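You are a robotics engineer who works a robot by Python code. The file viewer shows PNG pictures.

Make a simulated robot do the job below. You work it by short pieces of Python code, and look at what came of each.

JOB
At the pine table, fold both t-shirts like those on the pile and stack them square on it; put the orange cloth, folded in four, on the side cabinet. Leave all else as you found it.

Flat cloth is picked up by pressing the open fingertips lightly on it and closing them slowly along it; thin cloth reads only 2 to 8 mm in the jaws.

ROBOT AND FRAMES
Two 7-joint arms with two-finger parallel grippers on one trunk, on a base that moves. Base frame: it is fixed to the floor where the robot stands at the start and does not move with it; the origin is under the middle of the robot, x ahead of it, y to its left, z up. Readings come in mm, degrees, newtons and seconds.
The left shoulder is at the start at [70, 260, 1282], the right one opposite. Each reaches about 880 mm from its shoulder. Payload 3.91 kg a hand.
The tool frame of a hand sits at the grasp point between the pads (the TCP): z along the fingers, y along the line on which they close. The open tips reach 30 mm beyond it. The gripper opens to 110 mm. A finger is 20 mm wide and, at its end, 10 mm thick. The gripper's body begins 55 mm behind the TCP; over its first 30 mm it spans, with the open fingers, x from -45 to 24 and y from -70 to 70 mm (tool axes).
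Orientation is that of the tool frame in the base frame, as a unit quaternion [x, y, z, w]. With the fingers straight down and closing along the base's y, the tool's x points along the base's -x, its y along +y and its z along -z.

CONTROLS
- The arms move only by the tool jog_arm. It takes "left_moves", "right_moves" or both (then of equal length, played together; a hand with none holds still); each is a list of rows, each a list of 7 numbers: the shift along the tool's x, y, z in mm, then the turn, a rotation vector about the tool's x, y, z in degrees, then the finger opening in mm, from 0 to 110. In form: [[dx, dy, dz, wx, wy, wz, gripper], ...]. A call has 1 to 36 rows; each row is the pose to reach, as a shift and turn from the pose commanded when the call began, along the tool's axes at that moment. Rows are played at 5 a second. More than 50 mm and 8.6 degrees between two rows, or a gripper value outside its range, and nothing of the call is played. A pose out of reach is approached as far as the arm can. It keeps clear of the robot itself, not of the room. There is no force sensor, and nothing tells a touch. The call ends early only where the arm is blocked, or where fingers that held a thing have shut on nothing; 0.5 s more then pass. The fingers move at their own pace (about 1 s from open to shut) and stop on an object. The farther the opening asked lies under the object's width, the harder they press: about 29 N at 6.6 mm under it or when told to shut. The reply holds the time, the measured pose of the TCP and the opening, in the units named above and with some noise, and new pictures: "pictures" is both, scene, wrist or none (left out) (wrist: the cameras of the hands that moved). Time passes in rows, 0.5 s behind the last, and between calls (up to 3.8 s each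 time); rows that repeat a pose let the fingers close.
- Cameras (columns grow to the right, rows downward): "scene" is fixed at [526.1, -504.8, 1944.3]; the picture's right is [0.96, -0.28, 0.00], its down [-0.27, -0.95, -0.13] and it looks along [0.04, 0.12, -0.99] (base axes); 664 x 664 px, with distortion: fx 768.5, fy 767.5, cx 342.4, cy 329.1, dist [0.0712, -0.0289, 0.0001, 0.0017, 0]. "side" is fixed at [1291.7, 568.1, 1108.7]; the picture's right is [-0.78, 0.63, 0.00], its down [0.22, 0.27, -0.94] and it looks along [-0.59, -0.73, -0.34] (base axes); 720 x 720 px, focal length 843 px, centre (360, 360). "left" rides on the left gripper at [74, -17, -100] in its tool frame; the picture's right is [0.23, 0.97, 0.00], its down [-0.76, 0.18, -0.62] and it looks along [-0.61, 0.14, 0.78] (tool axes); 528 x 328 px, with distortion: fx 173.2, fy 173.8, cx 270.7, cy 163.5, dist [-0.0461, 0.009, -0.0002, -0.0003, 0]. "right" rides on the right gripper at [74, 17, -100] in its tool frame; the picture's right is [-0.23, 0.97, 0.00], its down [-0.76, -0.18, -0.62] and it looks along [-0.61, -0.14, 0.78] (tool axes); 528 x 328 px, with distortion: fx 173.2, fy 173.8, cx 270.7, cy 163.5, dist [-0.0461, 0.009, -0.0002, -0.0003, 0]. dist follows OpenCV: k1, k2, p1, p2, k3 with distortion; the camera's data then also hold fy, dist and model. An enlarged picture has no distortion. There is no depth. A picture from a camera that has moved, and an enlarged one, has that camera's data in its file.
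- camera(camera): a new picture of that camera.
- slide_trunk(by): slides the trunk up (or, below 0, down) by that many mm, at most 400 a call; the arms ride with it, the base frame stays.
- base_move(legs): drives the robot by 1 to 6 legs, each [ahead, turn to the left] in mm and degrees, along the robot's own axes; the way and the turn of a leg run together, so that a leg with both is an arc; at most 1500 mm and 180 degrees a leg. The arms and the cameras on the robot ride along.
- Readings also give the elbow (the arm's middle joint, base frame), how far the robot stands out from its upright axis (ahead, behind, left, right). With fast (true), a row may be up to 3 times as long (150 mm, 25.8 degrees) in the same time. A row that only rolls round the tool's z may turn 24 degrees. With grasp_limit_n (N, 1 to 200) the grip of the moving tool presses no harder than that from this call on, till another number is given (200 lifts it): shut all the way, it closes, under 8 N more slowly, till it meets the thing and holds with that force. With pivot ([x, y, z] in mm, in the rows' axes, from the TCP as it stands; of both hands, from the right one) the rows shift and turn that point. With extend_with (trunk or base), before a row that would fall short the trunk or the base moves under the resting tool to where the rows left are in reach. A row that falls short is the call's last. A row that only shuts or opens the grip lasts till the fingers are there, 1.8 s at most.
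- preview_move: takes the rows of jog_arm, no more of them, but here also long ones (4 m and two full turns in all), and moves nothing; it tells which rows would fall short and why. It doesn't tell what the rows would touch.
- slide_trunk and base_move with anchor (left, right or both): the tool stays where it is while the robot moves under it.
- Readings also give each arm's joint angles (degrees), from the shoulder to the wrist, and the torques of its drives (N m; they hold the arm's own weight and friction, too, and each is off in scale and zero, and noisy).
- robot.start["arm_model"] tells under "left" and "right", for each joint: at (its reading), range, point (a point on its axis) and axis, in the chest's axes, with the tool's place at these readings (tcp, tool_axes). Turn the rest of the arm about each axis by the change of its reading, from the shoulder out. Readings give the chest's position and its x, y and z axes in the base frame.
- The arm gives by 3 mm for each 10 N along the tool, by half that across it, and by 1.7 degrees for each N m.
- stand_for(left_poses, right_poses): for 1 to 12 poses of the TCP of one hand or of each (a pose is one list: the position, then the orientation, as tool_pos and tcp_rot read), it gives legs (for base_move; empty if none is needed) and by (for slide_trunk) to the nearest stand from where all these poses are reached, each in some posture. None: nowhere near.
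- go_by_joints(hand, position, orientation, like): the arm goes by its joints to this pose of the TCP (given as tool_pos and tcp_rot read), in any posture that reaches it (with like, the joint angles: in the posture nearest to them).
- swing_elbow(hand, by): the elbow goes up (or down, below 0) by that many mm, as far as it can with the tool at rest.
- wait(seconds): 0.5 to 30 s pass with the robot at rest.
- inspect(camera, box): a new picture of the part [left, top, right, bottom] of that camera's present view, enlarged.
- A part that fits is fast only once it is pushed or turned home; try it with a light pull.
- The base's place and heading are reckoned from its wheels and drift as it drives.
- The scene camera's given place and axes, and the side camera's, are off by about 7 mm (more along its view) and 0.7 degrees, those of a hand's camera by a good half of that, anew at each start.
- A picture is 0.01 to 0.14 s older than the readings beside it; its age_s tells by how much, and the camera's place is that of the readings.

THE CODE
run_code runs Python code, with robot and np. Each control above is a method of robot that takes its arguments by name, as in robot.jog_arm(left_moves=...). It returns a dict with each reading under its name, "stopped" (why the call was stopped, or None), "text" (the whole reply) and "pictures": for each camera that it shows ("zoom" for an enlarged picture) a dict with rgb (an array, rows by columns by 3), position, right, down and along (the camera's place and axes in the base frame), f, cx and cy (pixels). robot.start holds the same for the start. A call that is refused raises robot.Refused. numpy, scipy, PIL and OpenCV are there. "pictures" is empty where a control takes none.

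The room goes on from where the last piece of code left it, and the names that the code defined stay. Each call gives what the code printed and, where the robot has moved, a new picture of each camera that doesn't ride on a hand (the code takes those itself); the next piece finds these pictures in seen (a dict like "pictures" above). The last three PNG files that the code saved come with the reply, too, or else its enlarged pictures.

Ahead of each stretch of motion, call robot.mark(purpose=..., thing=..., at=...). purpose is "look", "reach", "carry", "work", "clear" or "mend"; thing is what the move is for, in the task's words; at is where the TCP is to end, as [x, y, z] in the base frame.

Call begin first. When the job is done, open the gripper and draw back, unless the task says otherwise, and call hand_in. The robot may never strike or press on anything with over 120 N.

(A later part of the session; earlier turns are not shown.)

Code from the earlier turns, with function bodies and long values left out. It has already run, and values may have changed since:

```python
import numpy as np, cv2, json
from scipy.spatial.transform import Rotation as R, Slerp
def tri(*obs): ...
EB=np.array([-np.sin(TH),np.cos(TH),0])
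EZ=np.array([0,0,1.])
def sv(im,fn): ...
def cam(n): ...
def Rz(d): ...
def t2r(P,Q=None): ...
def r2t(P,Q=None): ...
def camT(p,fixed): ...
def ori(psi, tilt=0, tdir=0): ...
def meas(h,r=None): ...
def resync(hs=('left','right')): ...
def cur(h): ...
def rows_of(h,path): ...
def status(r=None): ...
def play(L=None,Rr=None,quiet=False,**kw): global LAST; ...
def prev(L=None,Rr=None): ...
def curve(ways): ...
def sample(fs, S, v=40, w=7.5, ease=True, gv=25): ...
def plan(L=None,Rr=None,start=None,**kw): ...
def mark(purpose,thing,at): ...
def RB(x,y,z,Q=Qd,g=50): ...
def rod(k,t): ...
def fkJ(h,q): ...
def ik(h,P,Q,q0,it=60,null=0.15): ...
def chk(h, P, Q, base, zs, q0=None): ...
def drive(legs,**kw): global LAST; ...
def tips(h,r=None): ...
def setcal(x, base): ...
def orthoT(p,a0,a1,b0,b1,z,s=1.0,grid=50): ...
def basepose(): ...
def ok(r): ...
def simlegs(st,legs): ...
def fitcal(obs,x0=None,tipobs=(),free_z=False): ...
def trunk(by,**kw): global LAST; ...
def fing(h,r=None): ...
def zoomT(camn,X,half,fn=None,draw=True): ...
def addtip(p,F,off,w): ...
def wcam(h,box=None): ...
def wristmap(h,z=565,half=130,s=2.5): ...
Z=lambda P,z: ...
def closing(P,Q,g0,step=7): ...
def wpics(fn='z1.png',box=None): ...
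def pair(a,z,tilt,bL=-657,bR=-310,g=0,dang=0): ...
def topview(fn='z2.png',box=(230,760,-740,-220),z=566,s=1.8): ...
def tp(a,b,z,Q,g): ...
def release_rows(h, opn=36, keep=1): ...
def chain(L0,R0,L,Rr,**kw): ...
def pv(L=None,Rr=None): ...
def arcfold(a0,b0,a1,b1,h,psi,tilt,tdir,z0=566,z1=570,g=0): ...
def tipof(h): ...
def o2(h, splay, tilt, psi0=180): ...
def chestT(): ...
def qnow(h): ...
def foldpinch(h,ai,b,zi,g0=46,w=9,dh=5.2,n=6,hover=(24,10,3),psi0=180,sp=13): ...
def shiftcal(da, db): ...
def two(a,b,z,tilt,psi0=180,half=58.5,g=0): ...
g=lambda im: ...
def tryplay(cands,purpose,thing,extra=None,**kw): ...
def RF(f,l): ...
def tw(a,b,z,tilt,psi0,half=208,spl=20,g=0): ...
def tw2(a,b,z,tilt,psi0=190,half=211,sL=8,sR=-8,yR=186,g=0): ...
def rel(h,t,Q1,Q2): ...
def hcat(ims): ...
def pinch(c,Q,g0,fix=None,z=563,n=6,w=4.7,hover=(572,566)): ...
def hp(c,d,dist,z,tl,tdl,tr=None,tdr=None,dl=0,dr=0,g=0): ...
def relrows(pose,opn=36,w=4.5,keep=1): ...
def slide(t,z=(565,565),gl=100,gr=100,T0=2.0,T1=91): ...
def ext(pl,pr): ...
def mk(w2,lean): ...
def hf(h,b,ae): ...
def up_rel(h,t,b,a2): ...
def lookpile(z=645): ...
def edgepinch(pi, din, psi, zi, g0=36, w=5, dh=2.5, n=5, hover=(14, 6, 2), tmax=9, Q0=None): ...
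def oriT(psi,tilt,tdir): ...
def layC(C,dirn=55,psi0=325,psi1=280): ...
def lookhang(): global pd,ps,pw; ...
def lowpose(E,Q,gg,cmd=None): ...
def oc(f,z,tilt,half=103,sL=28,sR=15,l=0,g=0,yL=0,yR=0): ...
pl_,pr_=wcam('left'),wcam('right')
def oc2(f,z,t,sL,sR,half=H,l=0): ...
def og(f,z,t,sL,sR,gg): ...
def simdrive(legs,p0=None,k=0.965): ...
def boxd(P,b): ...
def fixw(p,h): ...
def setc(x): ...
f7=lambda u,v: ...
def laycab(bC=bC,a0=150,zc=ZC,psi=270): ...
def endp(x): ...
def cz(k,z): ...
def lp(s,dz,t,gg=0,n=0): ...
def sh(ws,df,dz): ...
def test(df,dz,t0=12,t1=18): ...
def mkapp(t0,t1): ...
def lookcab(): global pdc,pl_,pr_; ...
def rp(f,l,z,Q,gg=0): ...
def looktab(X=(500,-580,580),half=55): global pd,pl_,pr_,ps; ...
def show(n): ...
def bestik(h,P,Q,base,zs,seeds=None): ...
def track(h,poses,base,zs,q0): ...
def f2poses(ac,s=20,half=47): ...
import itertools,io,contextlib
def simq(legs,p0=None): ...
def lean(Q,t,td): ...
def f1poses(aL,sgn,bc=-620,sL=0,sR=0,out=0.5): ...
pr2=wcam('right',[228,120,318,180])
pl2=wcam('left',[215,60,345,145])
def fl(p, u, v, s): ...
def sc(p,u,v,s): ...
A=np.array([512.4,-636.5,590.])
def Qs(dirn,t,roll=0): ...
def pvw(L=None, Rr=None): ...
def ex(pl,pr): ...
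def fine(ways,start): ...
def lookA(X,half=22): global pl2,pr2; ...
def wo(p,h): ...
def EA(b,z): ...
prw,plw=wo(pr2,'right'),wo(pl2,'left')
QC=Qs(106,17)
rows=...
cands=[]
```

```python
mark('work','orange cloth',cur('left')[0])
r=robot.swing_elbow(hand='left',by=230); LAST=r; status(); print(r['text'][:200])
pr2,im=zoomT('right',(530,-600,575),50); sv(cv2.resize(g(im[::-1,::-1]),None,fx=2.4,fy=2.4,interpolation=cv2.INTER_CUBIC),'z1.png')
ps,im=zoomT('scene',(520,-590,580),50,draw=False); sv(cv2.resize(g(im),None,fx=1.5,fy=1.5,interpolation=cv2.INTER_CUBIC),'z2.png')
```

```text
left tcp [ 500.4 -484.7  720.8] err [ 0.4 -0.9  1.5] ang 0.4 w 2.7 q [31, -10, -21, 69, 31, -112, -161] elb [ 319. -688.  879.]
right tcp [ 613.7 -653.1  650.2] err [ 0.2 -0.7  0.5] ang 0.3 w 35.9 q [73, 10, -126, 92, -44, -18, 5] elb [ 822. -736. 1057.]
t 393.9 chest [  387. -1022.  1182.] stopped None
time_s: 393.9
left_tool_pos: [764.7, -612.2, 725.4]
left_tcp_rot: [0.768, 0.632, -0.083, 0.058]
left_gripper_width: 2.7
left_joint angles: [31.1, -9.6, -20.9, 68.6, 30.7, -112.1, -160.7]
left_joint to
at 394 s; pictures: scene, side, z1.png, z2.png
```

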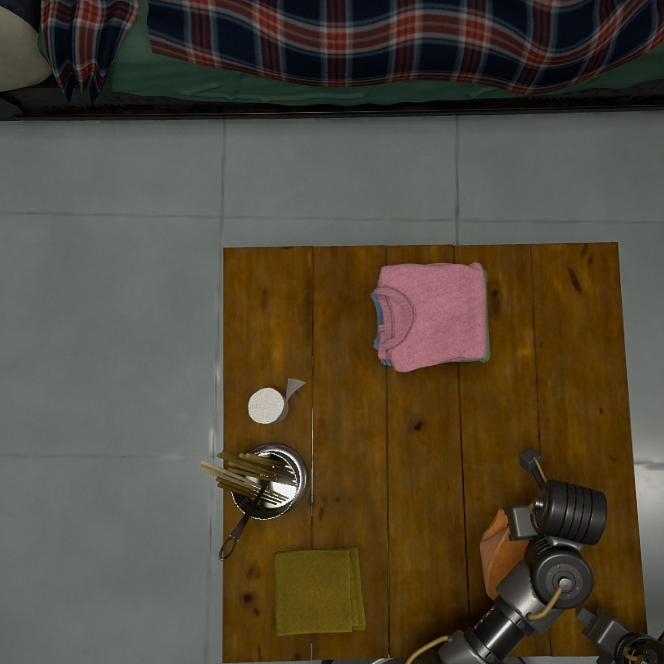

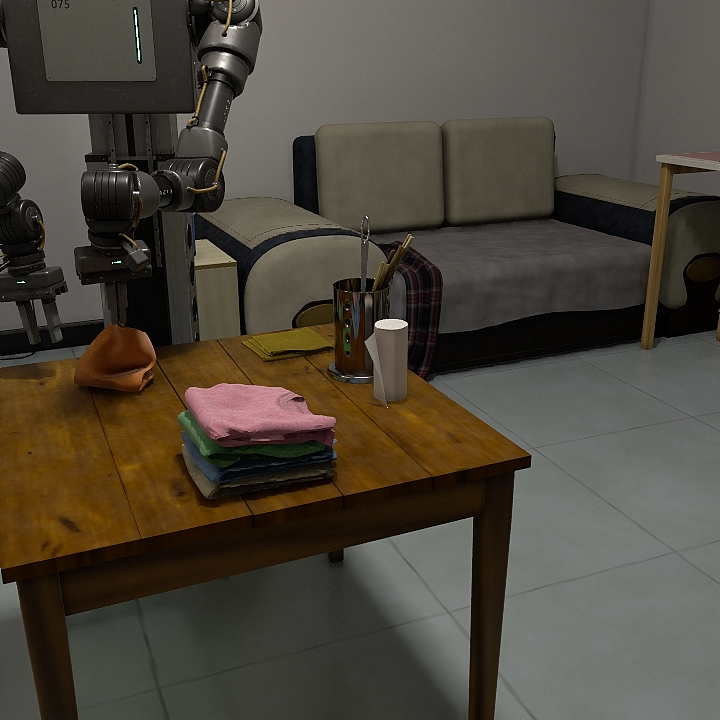

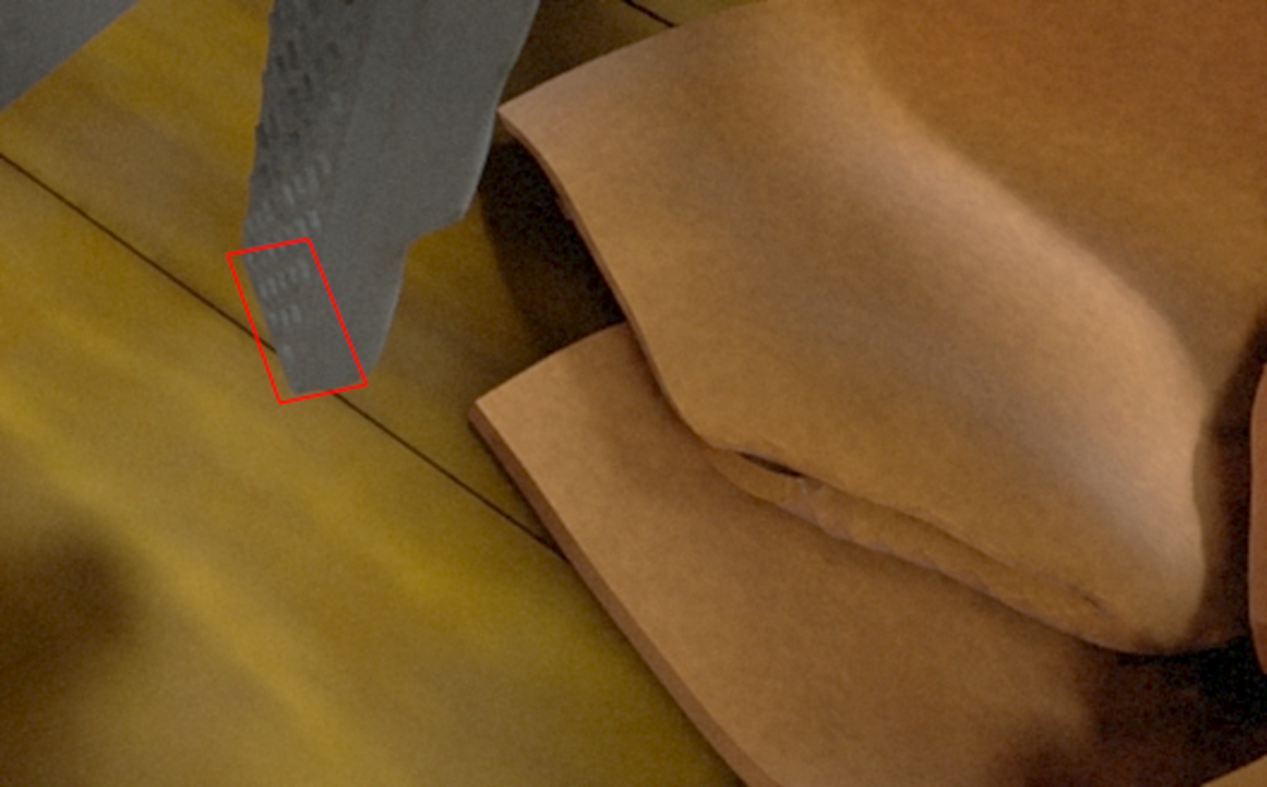

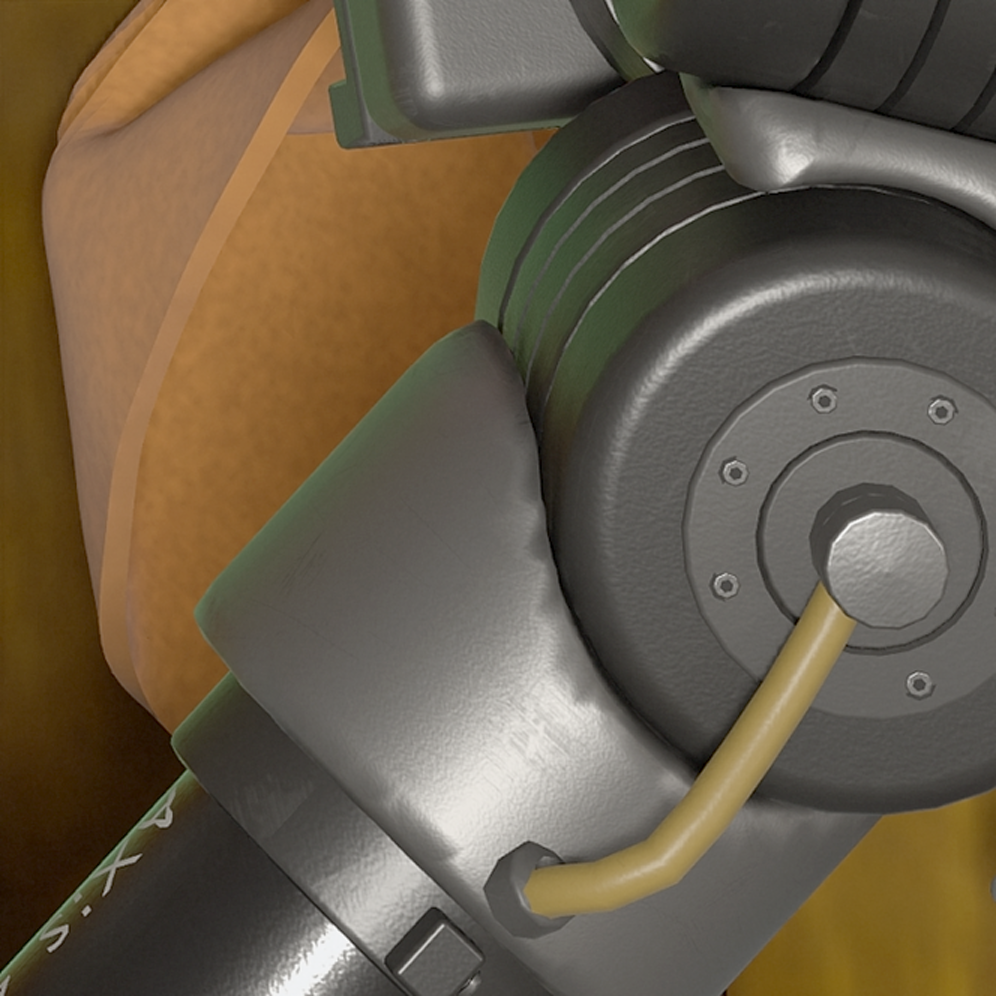

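```python
print(r['text'][-400:])
tipL=tipof('left'); Q0L=cur('left')[1]
hi=[tp(490,-500,760,ori(-90,10,-90),0),tp(470,-505,830,ori(-90,15,-90),0),tp(600,-507,674,ori(-90,10,-90),0)]
for t,td in itertools.product((35,50),(0,20,40,60,80)):
    w1=tp(*tipL,lean(ori(-70),t,td),0)
    a,_=plan([w1],None,v=140,w=12,ease=False)
    b_,_=plan([tp(*tipL,ori(-85,12,-90),0)]+hi,None,start={'left':w1},v=80,w=12,ease=False)
    print(t,td,len(a),len(b_),pvw(a+b_,None)[:150])
```

```text
, -125.5, 91.9, -43.6, -18.3, 5.3]
right_joint torques: [20.5, -0.17, 7.97, 1.42, 0.14, -0.18, 0.08]
right_elbow: [1004.0, -942.0, 1062.0]
trunk travel left (down, up): [-697.0, 243.0]
robot x, y, heading: [507.3, -1099.6, 52.5]
stands out: [640.0, 280.0, 330.0, 370.0]
chest position: [507.5, -1097.6, 1186.7]
chest axes: [[0.6084, 0.7937, -0.0004], [-0.7937, 0.6084, 0.0001], [0.0003, 0.0002, 1.0]]
35 0 4 8 left hand would fall short: row 2, 3, 4, 5, 6, 8, 9, 10, 11, 12 (row 2: the arm would meet the robot's body; short by 4.0 mm and 10.0 degrees; another
35 20 4 8 left hand would fall short: row 2, 3, 4, 5, 6, 8, 9, 10, 11, 12 (row 2: the arm would meet the robot's body; short by 3.0 mm and 5.0 degrees; another 
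35 40 4 9 left hand would fall short: row 2, 3, 4, 5, 6, 9, 10, 11, 12, 13 (row 2: the arm would meet the robot's body; short by 3.0 mm and 5.0 degrees; another
35 60 4 9 left hand would fall short: row 9, 10, 11, 12, 13 (row 9: joint 6 at its end; short by 24.0 mm and 3.0 degrees; another posture of the arm reaches the
35 80 5 9 left hand would fall short: row 10, 11, 12, 13, 14 (row 10: joint 6 at its end; short by 19.0 mm and 3.0 degrees; another posture of the arm reaches t
50 0 5 9 left hand would fall short: row 2, 3, 4, 5, 6, 7, 8, 10, 11, 12, 13, 14 (row 2: the arm would meet the robot's body; short by 5.0 mm and 10.0 degrees;
50 20 5 10 left hand would fall short: row 2, 3, 4, 5, 6, 7, 8, 9, 11, 12, 13, 14, 15 (row 2: the arm would meet the robot's body; short by 5.0 mm and 11.0 degre
50 40 5 10 left hand would fall short: row 2, 3, 4, 5, 6, 7, 8, 9, 11, 12, 13, 14, 15 (row 2: the arm would meet the robot's body; short by 4.0 mm and 9.0 degree
50 60 6 10 left hand would fall short: row 12, 13, 14, 15, 16 (row 12: joint 6 at its end; short by 16.0 mm and 2.0 degrees; another posture of the arm reaches t
50 80 6 10 left hand would fall short: row 12, 13, 14, 15, 16 (row 12: the arm would meet the robot's body; short by 12.0 mm and 2.0 degrees; another posture of
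at 394 s; pictures: scene, side
```

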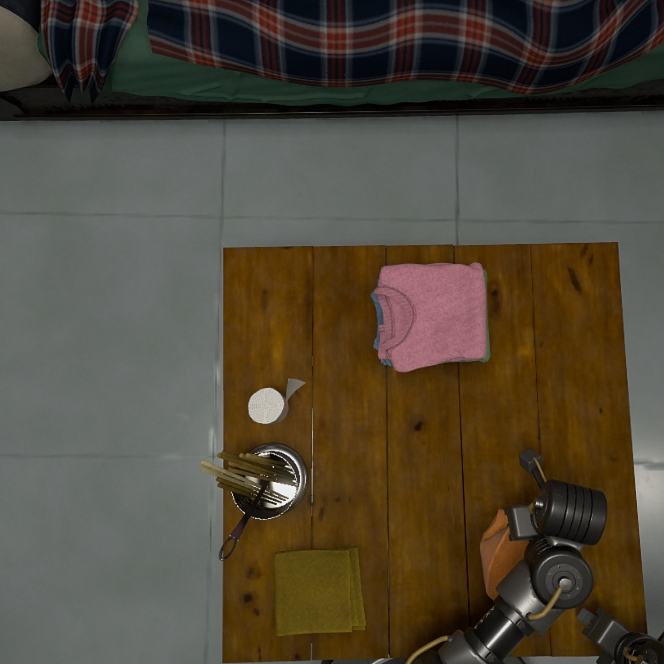

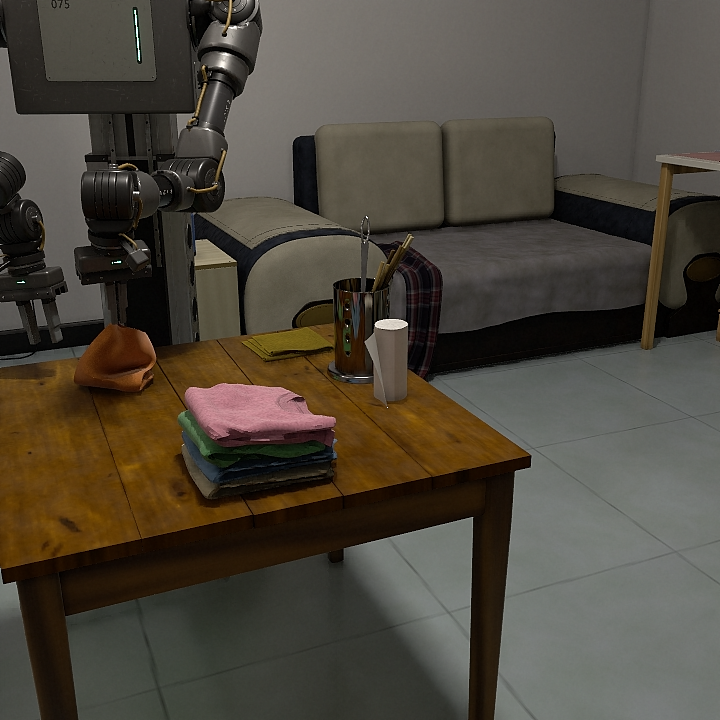

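```python
def solve_q3(h,P,Q,q,q3,base=None,zs=1182):
    base=base or basepose(); M=Rz(base[2]).T; p=M@(np.array(P,float)-[base[0],base[1],zs]); Qq=M@Q
    q=np.array(q,float); q[2]=q3; idx=[0,1,3,4,5,6]
    for k in range(40):
        pp,QQ,J,Pp=fkJ(h,q); e=np.r_[p-pp,200*R.from_matrix(Qq@QQ.T).as_rotvec()]
        if np.linalg.norm(e)<1e-3: break
        Jr=J[:,idx]; dq=Jr.T@np.linalg.solve(Jr@Jr.T+1e-3*np.eye(6),e); q[idx]+=dq*min(1,10/np.abs(dq).max())
    return q,np.linalg.norm(e),Pp[3][2]+zs
def manifold(P,Q,zs=1182,q0=(20,-5,-10,80,0,-60,-100)):
    out=[]; q=np.array(q0,float)
    for q3 in range(0,-130,-12):
        q,e,ez=solve_q3('left',P,Q,q,q3,zs=zs); out.append((q.round().astype(int).tolist(),round(ez),round(e,1)))
    return out
for nm,tip,Q in (('t35 d60',tipL,lean(ori(-70),35,60)),('t45 d55',tipL,lean(ori(-70),45,55)),('t35 d60 lower/further',(515,-440,650),lean(ori(-70),35,60))):
    print(nm)
    for o in manifold(*tp(*tip,Q,0)[:2]): print('   ',o)
```

```text
t35 d60
    ([4, -33, 0, 99, 46, -57, -195], 867, np.float64(0.0))
    ([4, -23, -12, 99, 48, -62, -182], 839, np.float64(0.0))
    ([5, -12, -24, 99, 46, -67, -165], 818, np.float64(0.0))
    ([9, 1, -36, 100, 35, -72, -137], 812, np.float64(0.0))
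    ([20, 17, -48, 101, -12, -75, -75], 843, np.float64(0.0))
    ([32, 22, -60, 100, -37, -72, -39], 885, np.float64(0.0))
    ([42, 23, -72, 99, -45, -68, -20], 921, np.float64(0.0))
    ([51, 23, -84, 99, -48, -64, -7], 957, np.float64(0.0))
    ([59, 22, -96, 99, -48, -61, 5], 992, np.float64(0.0))
    ([67, 19, -108, 99, -46, -57, 15], 1029, np.float64(0.0))
    ([74, 15, -120, 99, -43, -53, 25], 1065, np.float64(0.0))
t45 d55
    ([-4, -26, 0, 103, 14, -54, -165], 841, np.float64(0.0))
    ([-3, -15, -12, 102, 16, -56, -150], 816, np.float64(0.0))
    ([0, -3, -24, 102, 18, -58, -134], 805, np.float64(0.0))
    ([5, 7, -36, 102, 18, -59, -118], 808, np.float64(0.0))
    ([12, 16, -48, 102, 16, -61, -102], 824, np.float64(0.0))
    ([20, 22, -60, 103, 13, -63, -86], 848, np.float64(0.0))
    ([29, 26, -72, 103, 10, -63, -70], 878, np.float64(0.0))
    ([38, 29, -84, 103, 5, -64, -55], 910, np.float64(0.0))
    ([48, 29, -96, 103, 1, -64, -40], 946, np.float64(0.0))
    ([57, 27, -108, 103, -4, -64, -25], 983, np.float64(0.0))
    ([66, 23, -120, 103, -9, -64, -8], 1023, np.float64(0.0))
t35 d60 lower/further
    ([11, -24, 0, 84, 31, -54, -173], 849, np.float64(0.0))
    ([10, -15, -12, 84, 27, -59, -156], 829, np.float64(0.0))
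    ([12, -4, -24, 85, 18, -63, -133], 820, np.float64(0.0))
    ([17, 6, -36, 85, 4, -65, -104], 828, np.float64(0.0))
    ([25, 14, -48, 85, -11, -64, -77], 852, np.float64(0.0))
    ([33, 19, -60, 85, -21, -62, -56], 882, np.float64(0.0))
    ([41, 21, -72, 84, -27, -59, -40], 913, np.float64(0.0))
    ([49, 21, -84, 84, -30, -55, -26], 945, np.float64(0.0))
    ([56, 20, -96, 84, -32, -52, -13], 977, np.float64(0.0))
    ([64, 18, -108, 84, -32, -48, -2], 1009, np.float64(0.0))
    ([70, 14, -120, 84, -31, -45, 9], 1041, np.float64(0.0))
at 394 s; pictures: none, as the robot has not moved
```

```python
c=[]
for td,psi in ((58,-55),(65,-55),(72,-55)):
    c.append(plan([tp(510,-455,662,lean(ori(psi),35,td),0)],None))
tryplay(c,'work','orange cloth')
if LAST['left_joint angles'][5]>-85:
    r=robot.swing_elbow(hand='left',by=200); LAST=r; status()
```

```text
0 9 left hand would fall short: row 4, 5, 6, 7, 8, 9 (row 4: the arm would meet the robot's body; short by 3.0 mm and 3.0 degrees; another posture of the arm reaches the last
1 9 every row is in reach
left tcp [ 502.8 -471.7  688.5] err [ 0.  -1.1  2. ] ang 0.3 w 2.7 q [10, -7, -28, 89, 36, -64, -133] elb [ 261. -797.  819.]
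right tcp [ 613.6 -653.2  650.4] err [ 0.2 -0.8  0.7] ang 0.3 w 35.9 q [73, 10, -126, 92, -44, -18, 5] elb [ 822. -736. 1057.]
t 396.2 chest [  387. -1022.  1182.] stopped None
left tcp [ 502.1 -471.9  688.2] err [-0.6 -1.3  1.7] ang 0.3 w 2.7 q [52, 20, -87, 88, -38, -61, 0] elb [ 180. -558.  956.]
right tcp [ 613.5 -653.2  650.4] err [ 0.1 -0.8  0.7] ang 0.3 w 35.9 q [73, 10, -126, 92, -44, -18, 5] elb [ 822. -736. 1057.]
t 398.7 chest [  387. -1022.  1183.] stopped None
at 399 s; pictures: scene, side
```

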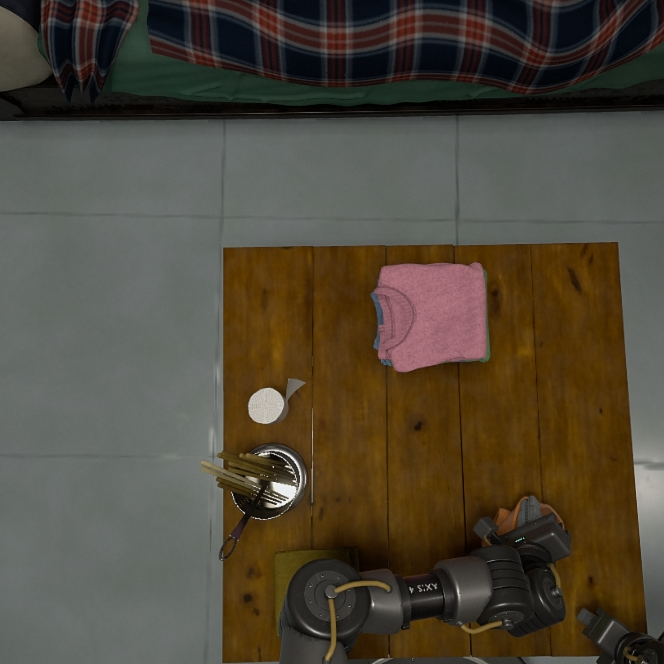

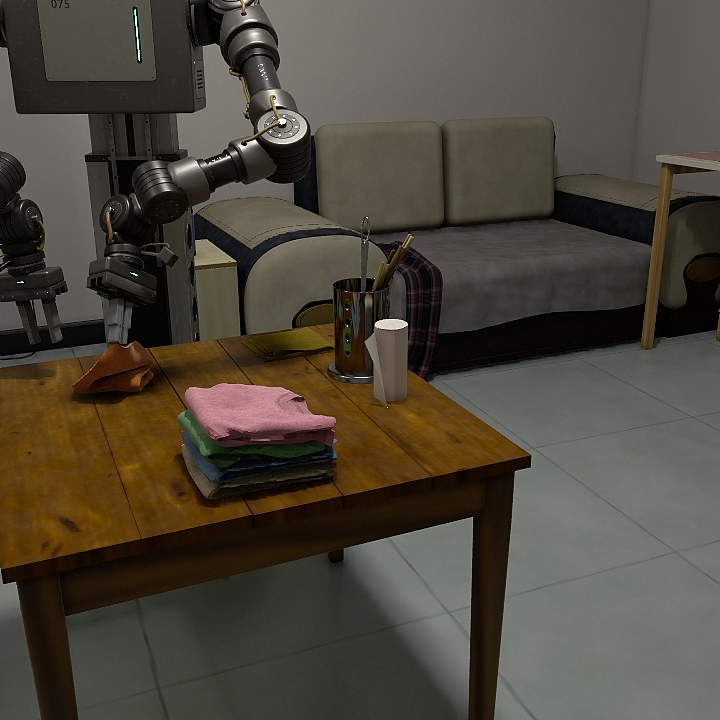

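```python
im=wristmap('right',z=566.5,half=130,s=3.5); sv(g(im),'z1.png'); print(cur('right')[0])
pr2,im=zoomT('right',(535,-600,575),45); sv(cv2.resize(g(im[::-1,::-1]),None,fx=2.2,fy=2.2,interpolation=cv2.INTER_CUBIC),'z2.png')
```

```text
Traceback (most recent call last):
  File "code188", line 1, in <module>
    im=wristmap('right',z=566.5,half=130,s=3.5); sv(g(im),'z1.png'); print(cur('right')[0])
  File "code30", line 10, in wristmap
    im=orthoT(p,a0,a1,b0,b1,z,s,50)
  File "code14", line 26, in orthoT
    return ortho(q,a0,a1,b0,b1,z,s,grid)
  File "code6", line 9, in ortho
    X=O+A[...,None]*EA+B[...,None]*EB+z*EZ
        ~~~~~~~~~~~^~~
TypeError: unsupported operand type(s) for *: 'float' and 'function'
at 399 s; pictures: none, as the robot has not moved
```

```python
EA=Rz(-15.)@np.array([1.,0,0]); print(EA,EB,EZ)
im=wristmap('right',z=566.5,half=130,s=3.5); sv(g(im),'z1.png'); print(cur('right')[0])
pr2,im=zoomT('right',(535,-600,575),45); sv(cv2.resize(g(im[::-1,::-1]),None,fx=2.2,fy=2.2,interpolation=cv2.INTER_CUBIC),'z2.png')
```

```text
[ 0.96592583 -0.25881905  0.        ] [0.25881905 0.96592583 0.        ] [0. 0. 1.]
[ 613.4201179  -652.39479234  649.70804206]
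at 399 s; pictures: z1.png, z2.png
```

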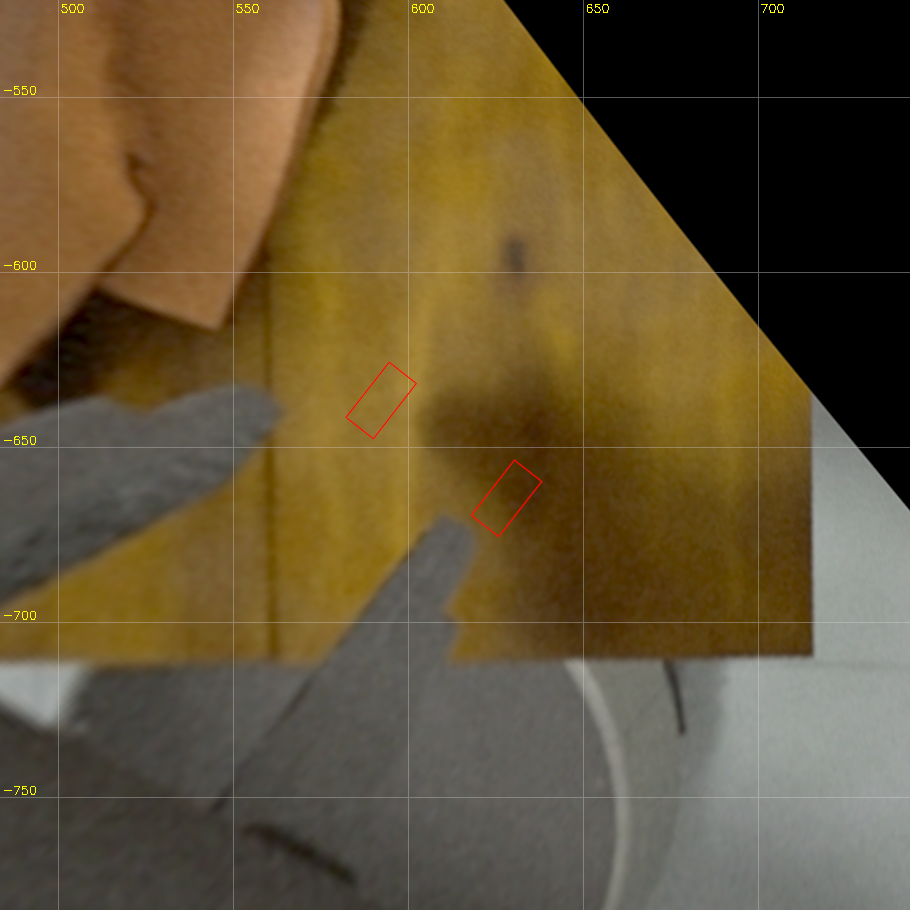

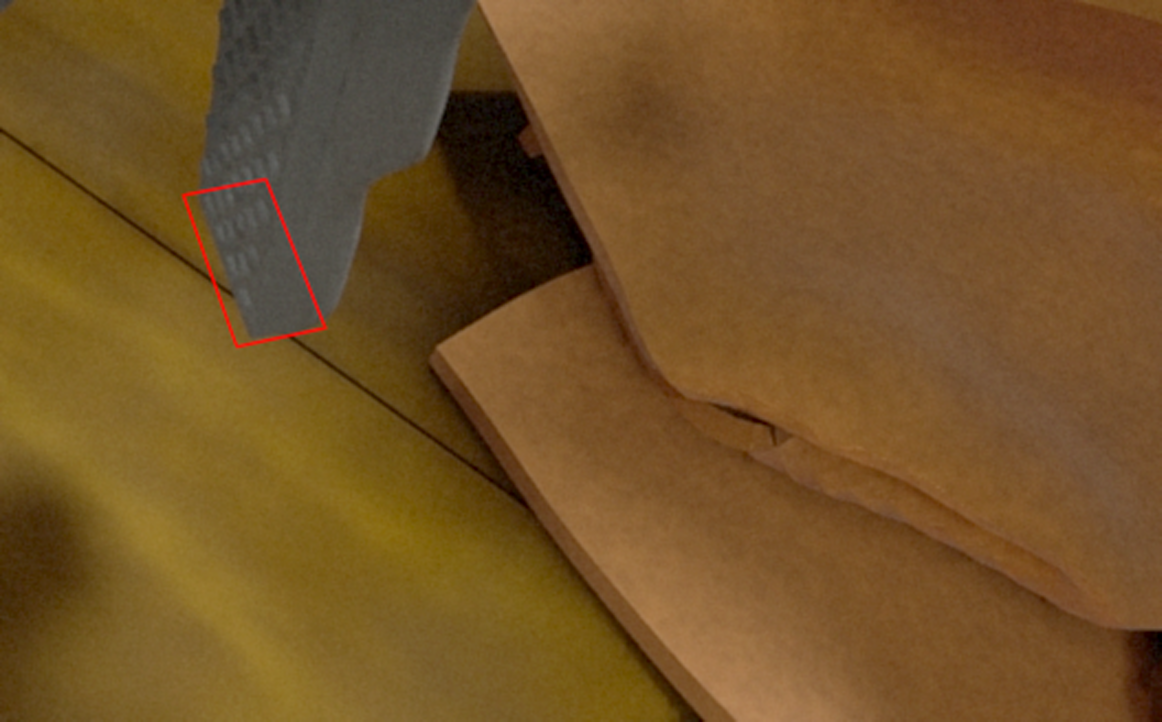

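```python
piB=np.array([533.5,-598.])
ep=edgepinch(piB,152,242,564.6,hover=(14,6,2))
din=np.array([np.cos(np.radians(152)),np.sin(np.radians(152)),0])
h1=(ep[0][0]-din*12+[0,0,18],ep[0][1],36.); h2=(ep[1][0]-din*8+[0,0,1.5],ep[1][1],36.)
cands=[]
for LL in (tp(492,-462,690,ori(-85,10,-90),0),tp(480,-462,690,ori(-85,10,-90),0),tp(480,-470,690,ori(-80,5,-90),0)):
    pl,pr=plan([LL],None)
    n=len(pl)
    _,pr=plan(None,[h1,h2],v=14,w=3)
    m=max(n+2,len(pr)); pr=[cur('right')]*(m-len(pr))+pr
    cands.append((pl,pr))
def ex(pl,pr):
    n=max(len(pl),len(pr)); pl=pl+[pl[-1]]*(n-len(pl)); return pl+[pl[-1]]*3,pr+[ep[3],ep[6],ep[-1]]
tryplay(cands,'reach','orange cloth',ex)
im=wristmap('right',z=566.5,half=60,s=6); sv(g(im),'z1.png')
pr2,im=zoomT('right',(540,-603,570),50); sv(cv2.resize(g(im[::-1,::-1]),None,fx=2.2,fy=2.2,interpolation=cv2.INTER_CUBIC),'z2.png')
```

```text
0 9 every row is in reach
left tcp [ 492.4 -458.1  721.2] err [ 0.4 -1.3  1.7] ang 0.4 w 2.7 q [70, 4, -92, 46, -78, -3, -22] elb [ 303. -530. 1054.]
right tcp [ 558.1 -612.2  601.5] err [ 0.2 -1.3  0.5] ang 0.2 w 35.9 q [65, -4, -122, 67, -50, -11, -10] elb [ 726. -722. 1009.]
t 401.2 chest [  387. -1022.  1182.] stopped None
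at 401 s; pictures: scene, side, z1.png, z2.png
```

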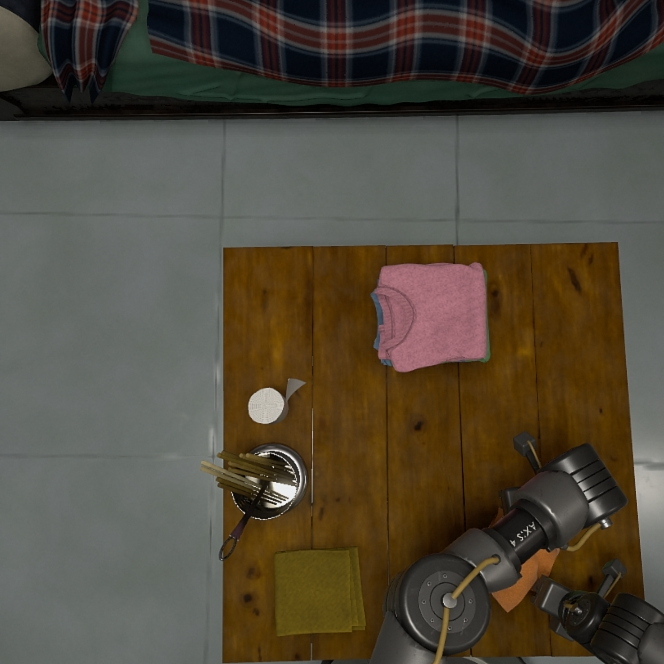

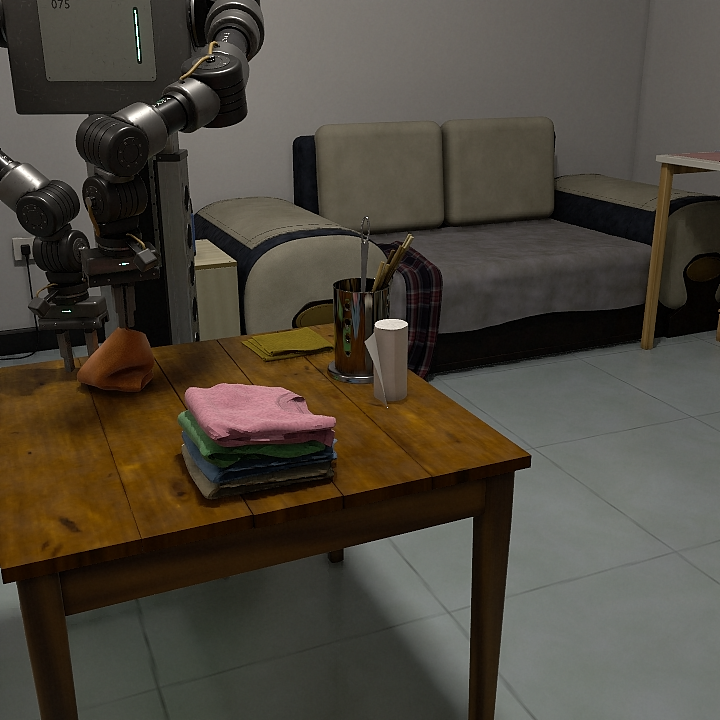

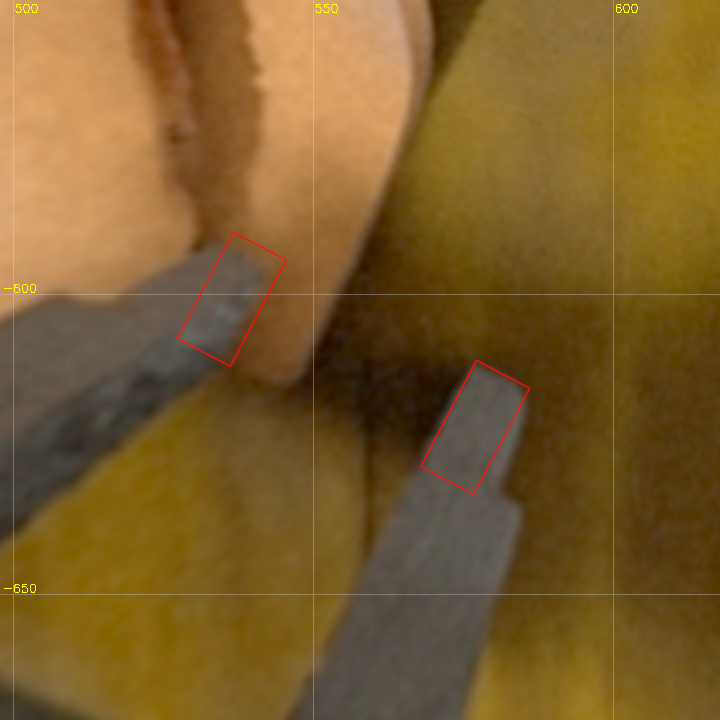

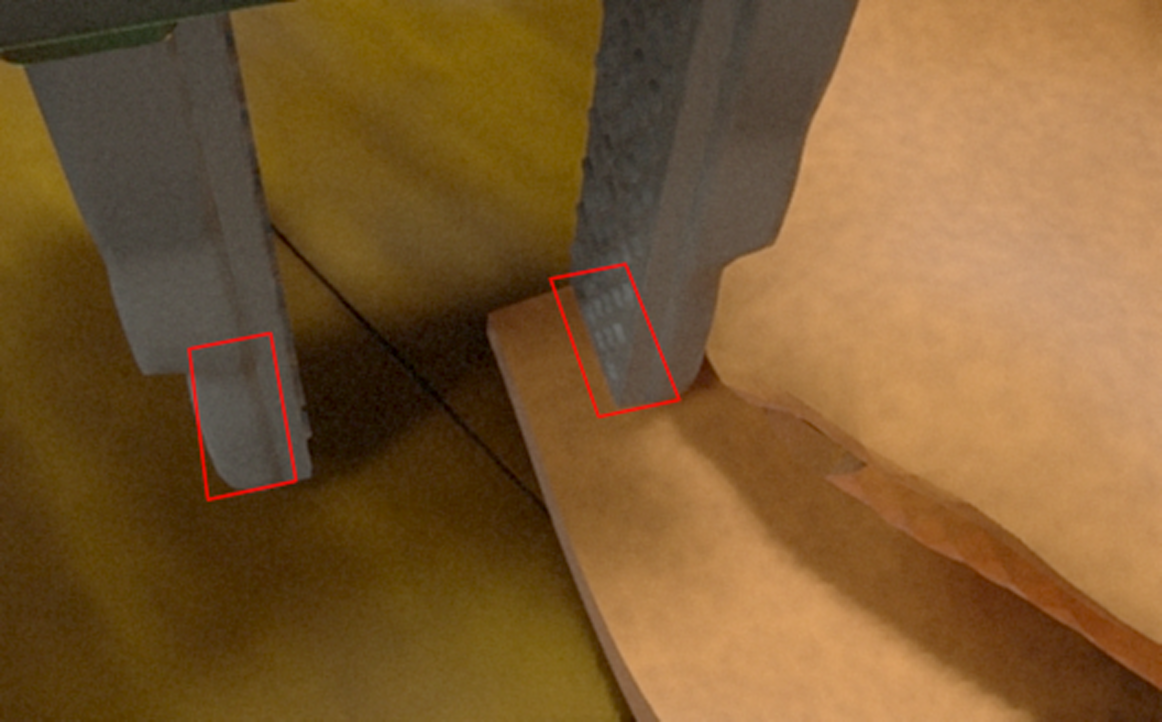

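```python
ep=edgepinch(piB+[0.5,-0.3],152,242,564.4,hover=(5,2))
tryplay([(None,ep)],'reach','orange cloth')
pr2,im=zoomT('right',(535,-600,572),40); sv(cv2.resize(g(im[::-1,::-1]),None,fx=2.2,fy=2.2,interpolation=cv2.INTER_CUBIC),'z2.png')
```

```text
0 11 every row is in reach
left tcp [ 491.8 -457.9  721.3] err [-0.2 -1.1  1.8] ang 0.4 w 2.7 q [70, 4, -92, 46, -78, -3, -22] elb [ 303. -530. 1054.]
right tcp [ 539.4 -601.8  596.9] err [-0.9 -0.1  3.3] ang 0.4 w 2.3 q [64, -3, -121, 66, -44, -12, -13] elb [ 732. -728. 1001.]
t 404.3 chest [  387. -1023.  1182.] stopped None
at 404 s; pictures: scene, side, z2.png
```

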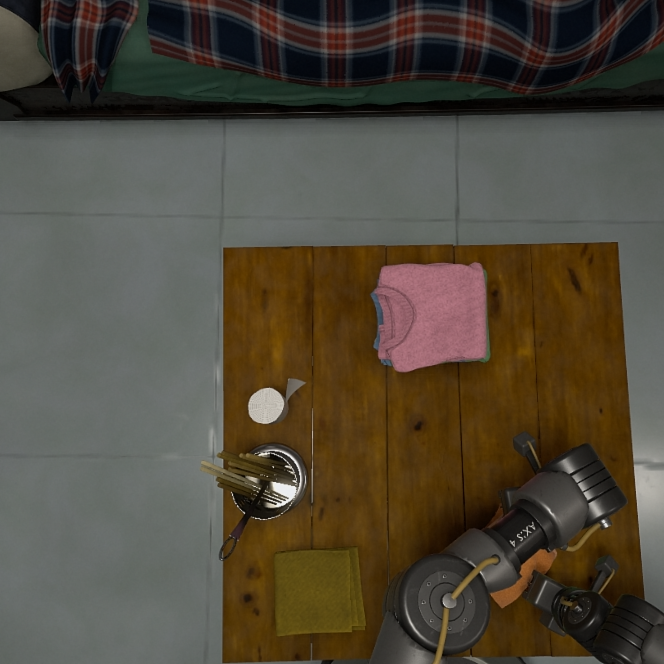

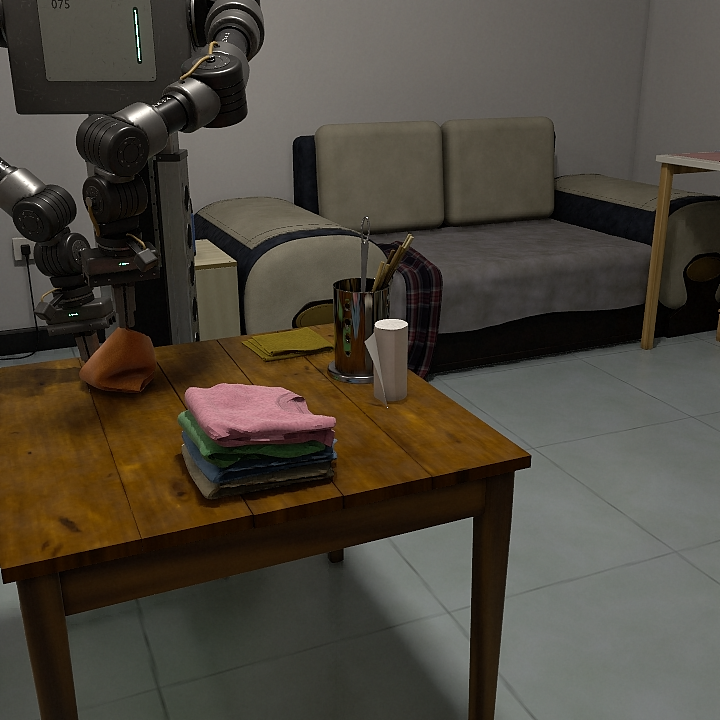

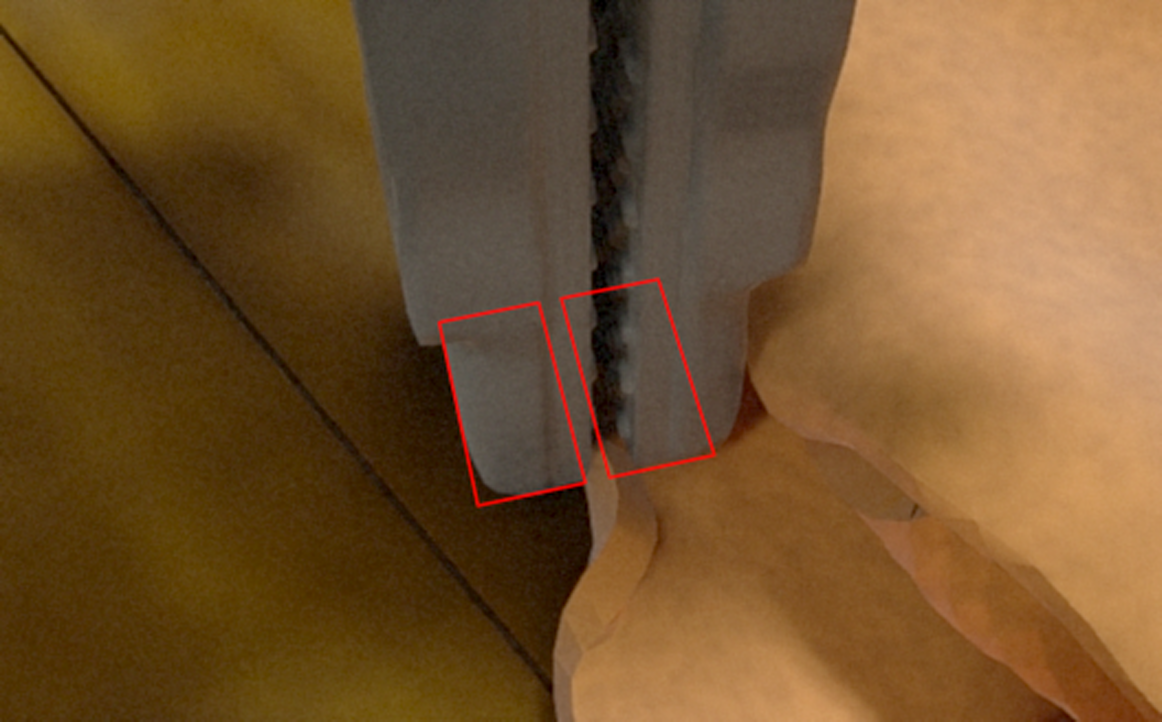

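```python
P,Q,_=cur('right')
mark('work','orange cloth',P+[0,0,28])
play(None,[(P+[0,0,8],Q,0.),(P+[0,0,20],Q,0.),(P+[0,0,28],Q,0.)])
pr2,im=zoomT('right',tipof('right')+[0,0,-5],36); sv(cv2.resize(g(im[::-1,::-1]),None,fx=2.2,fy=2.2,interpolation=cv2.INTER_CUBIC),'z2.png')
pd,im=zoomT('side',tipof('right'),24,draw=False); sv(cv2.resize(g(im),None,fx=1.2,fy=1.2,interpolation=cv2.INTER_CUBIC),'z3.png')
```

```text
left tcp [ 492.1 -457.8  721.3] err [ 0.1 -1.1  1.8] ang 0.4 w 2.7 q [70, 4, -92, 46, -78, -3, -22] elb [ 303. -530. 1054.]
right tcp [ 540.6 -602.7  622.8] err [ 0.3 -1.   1.2] ang 0.2 w 2.3 q [66, -2, -119, 72, -47, -13, -10] elb [ 744. -722. 1017.]
t 405.3 chest [  387. -1022.  1182.] stopped None
at 405 s; pictures: scene, side, z2.png, z3.png
```

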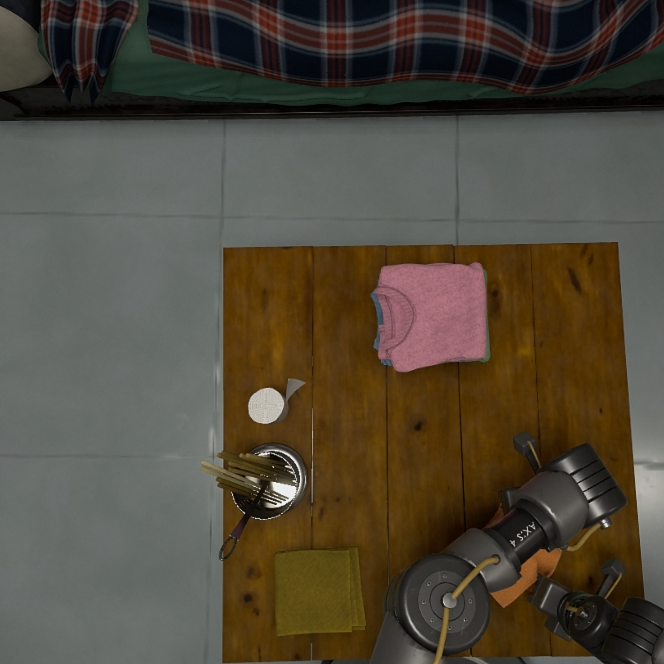

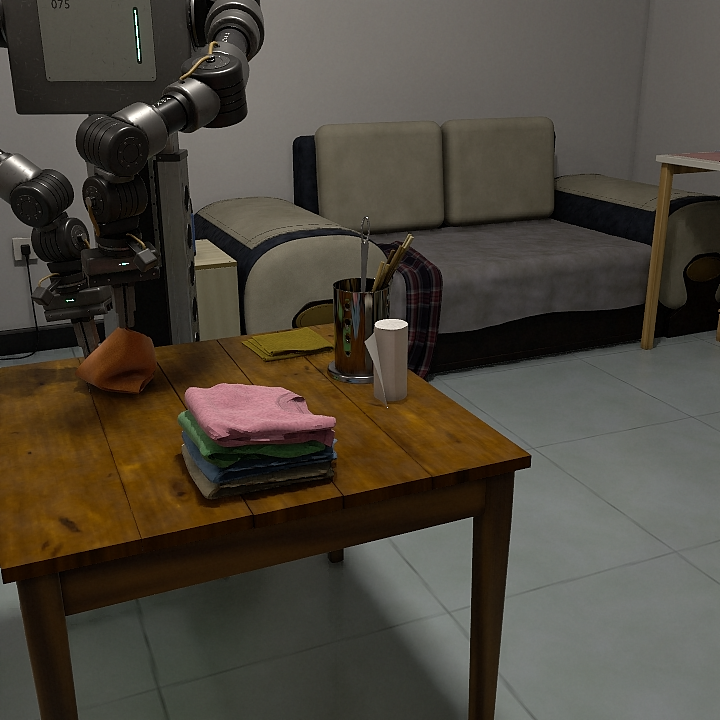

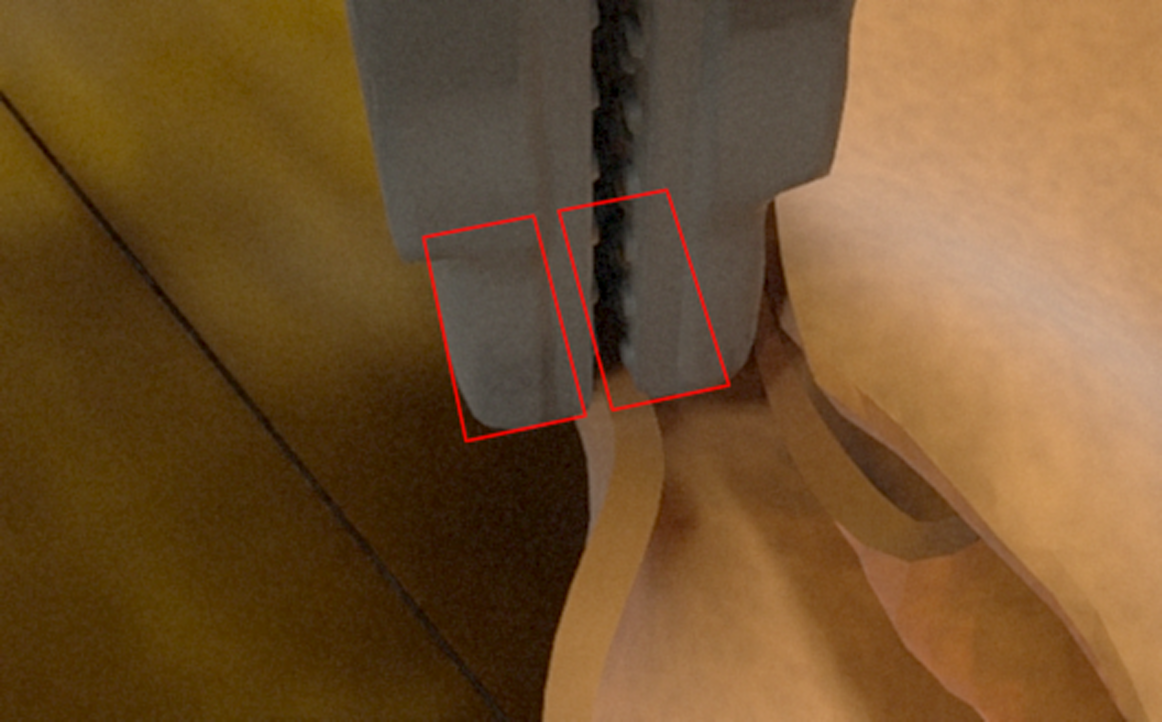

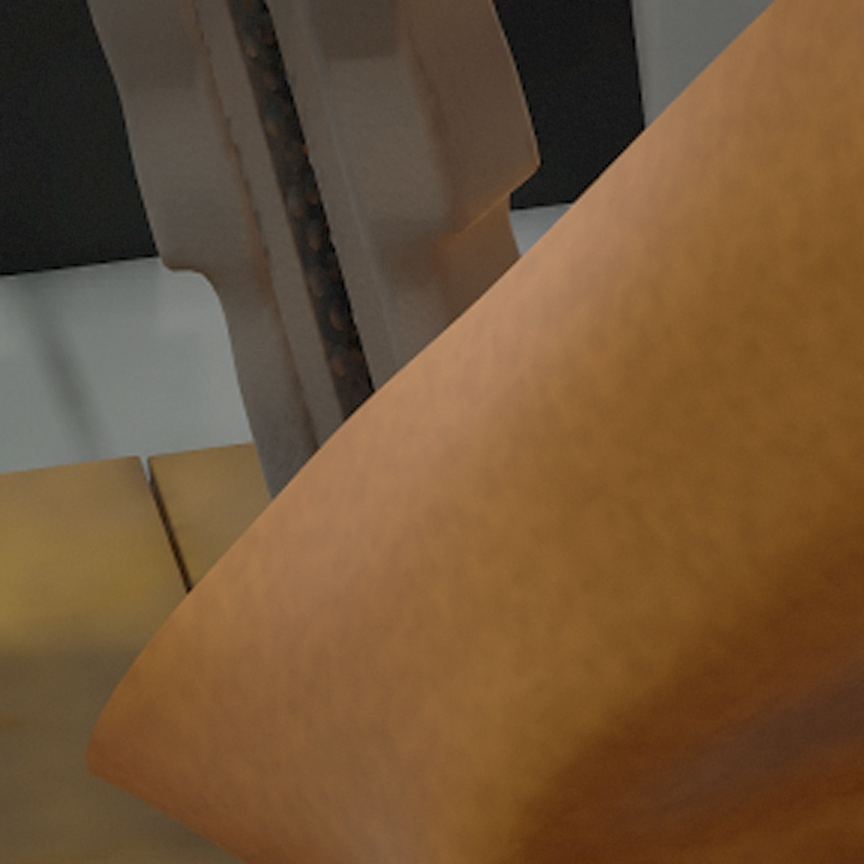

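```python
def QL_(s,e=0): return lean(ori(-90,s,-90),e,0)
def QR_(s,e=0): return lean(ori(270,s,90),e,0)
cands=[]
for sL in (24,18,12):
    cands.append(plan([tp(492,-472,725,QL_(12),0),tp(485,-495,785,QL_(sL*.8),0),tp(472,-512,848,QL_(sL),0)],
                      [tp(548,-620,670,ori(250,4,150),0),tp(520,-680,775,ori(264,3,100),0),tp(472,-724,848,QR_(5),0)],v=30))
tryplay(cands,'work','orange cloth')
def lookhang(X=(480,-620,720),half=100):
    global pd,pl_,pr_
    pd,im=zoomT('side',X,half,draw=False); sv(cv2.resize(g(im),None,fx=1.3,fy=1.3,interpolation=cv2.INTER_CUBIC),'z3.png')
    pl_,pr_=wcam('left'),wcam('right'); sv(cv2.resize(np.vstack([g(pl_['rgb']),g(pr_['rgb'])]),None,fx=2,fy=2,interpolation=cv2.INTER_CUBIC),'z1.png')
lookhang()
```

```text
0 12 every row is in reach
left tcp [ 471.5 -500.9  876.8] err [-0.5 -1.1  1.4] ang 0.3 w 2.7 q [95, 12, -114, 77, -70, 34, -3] elb [ 260. -494. 1206.]
right tcp [ 471.8 -728.2  877.7] err [-0.2 -1.6 -0.1] ang 0.0 w 2.0 q [99, -14, -108, 124, -71, -8, 25] elb [ 674. -676. 1229.]
t 408.2 chest [  387. -1022.  1183.] stopped None
at 409 s; pictures: scene, side, z3.png, z1.png
```

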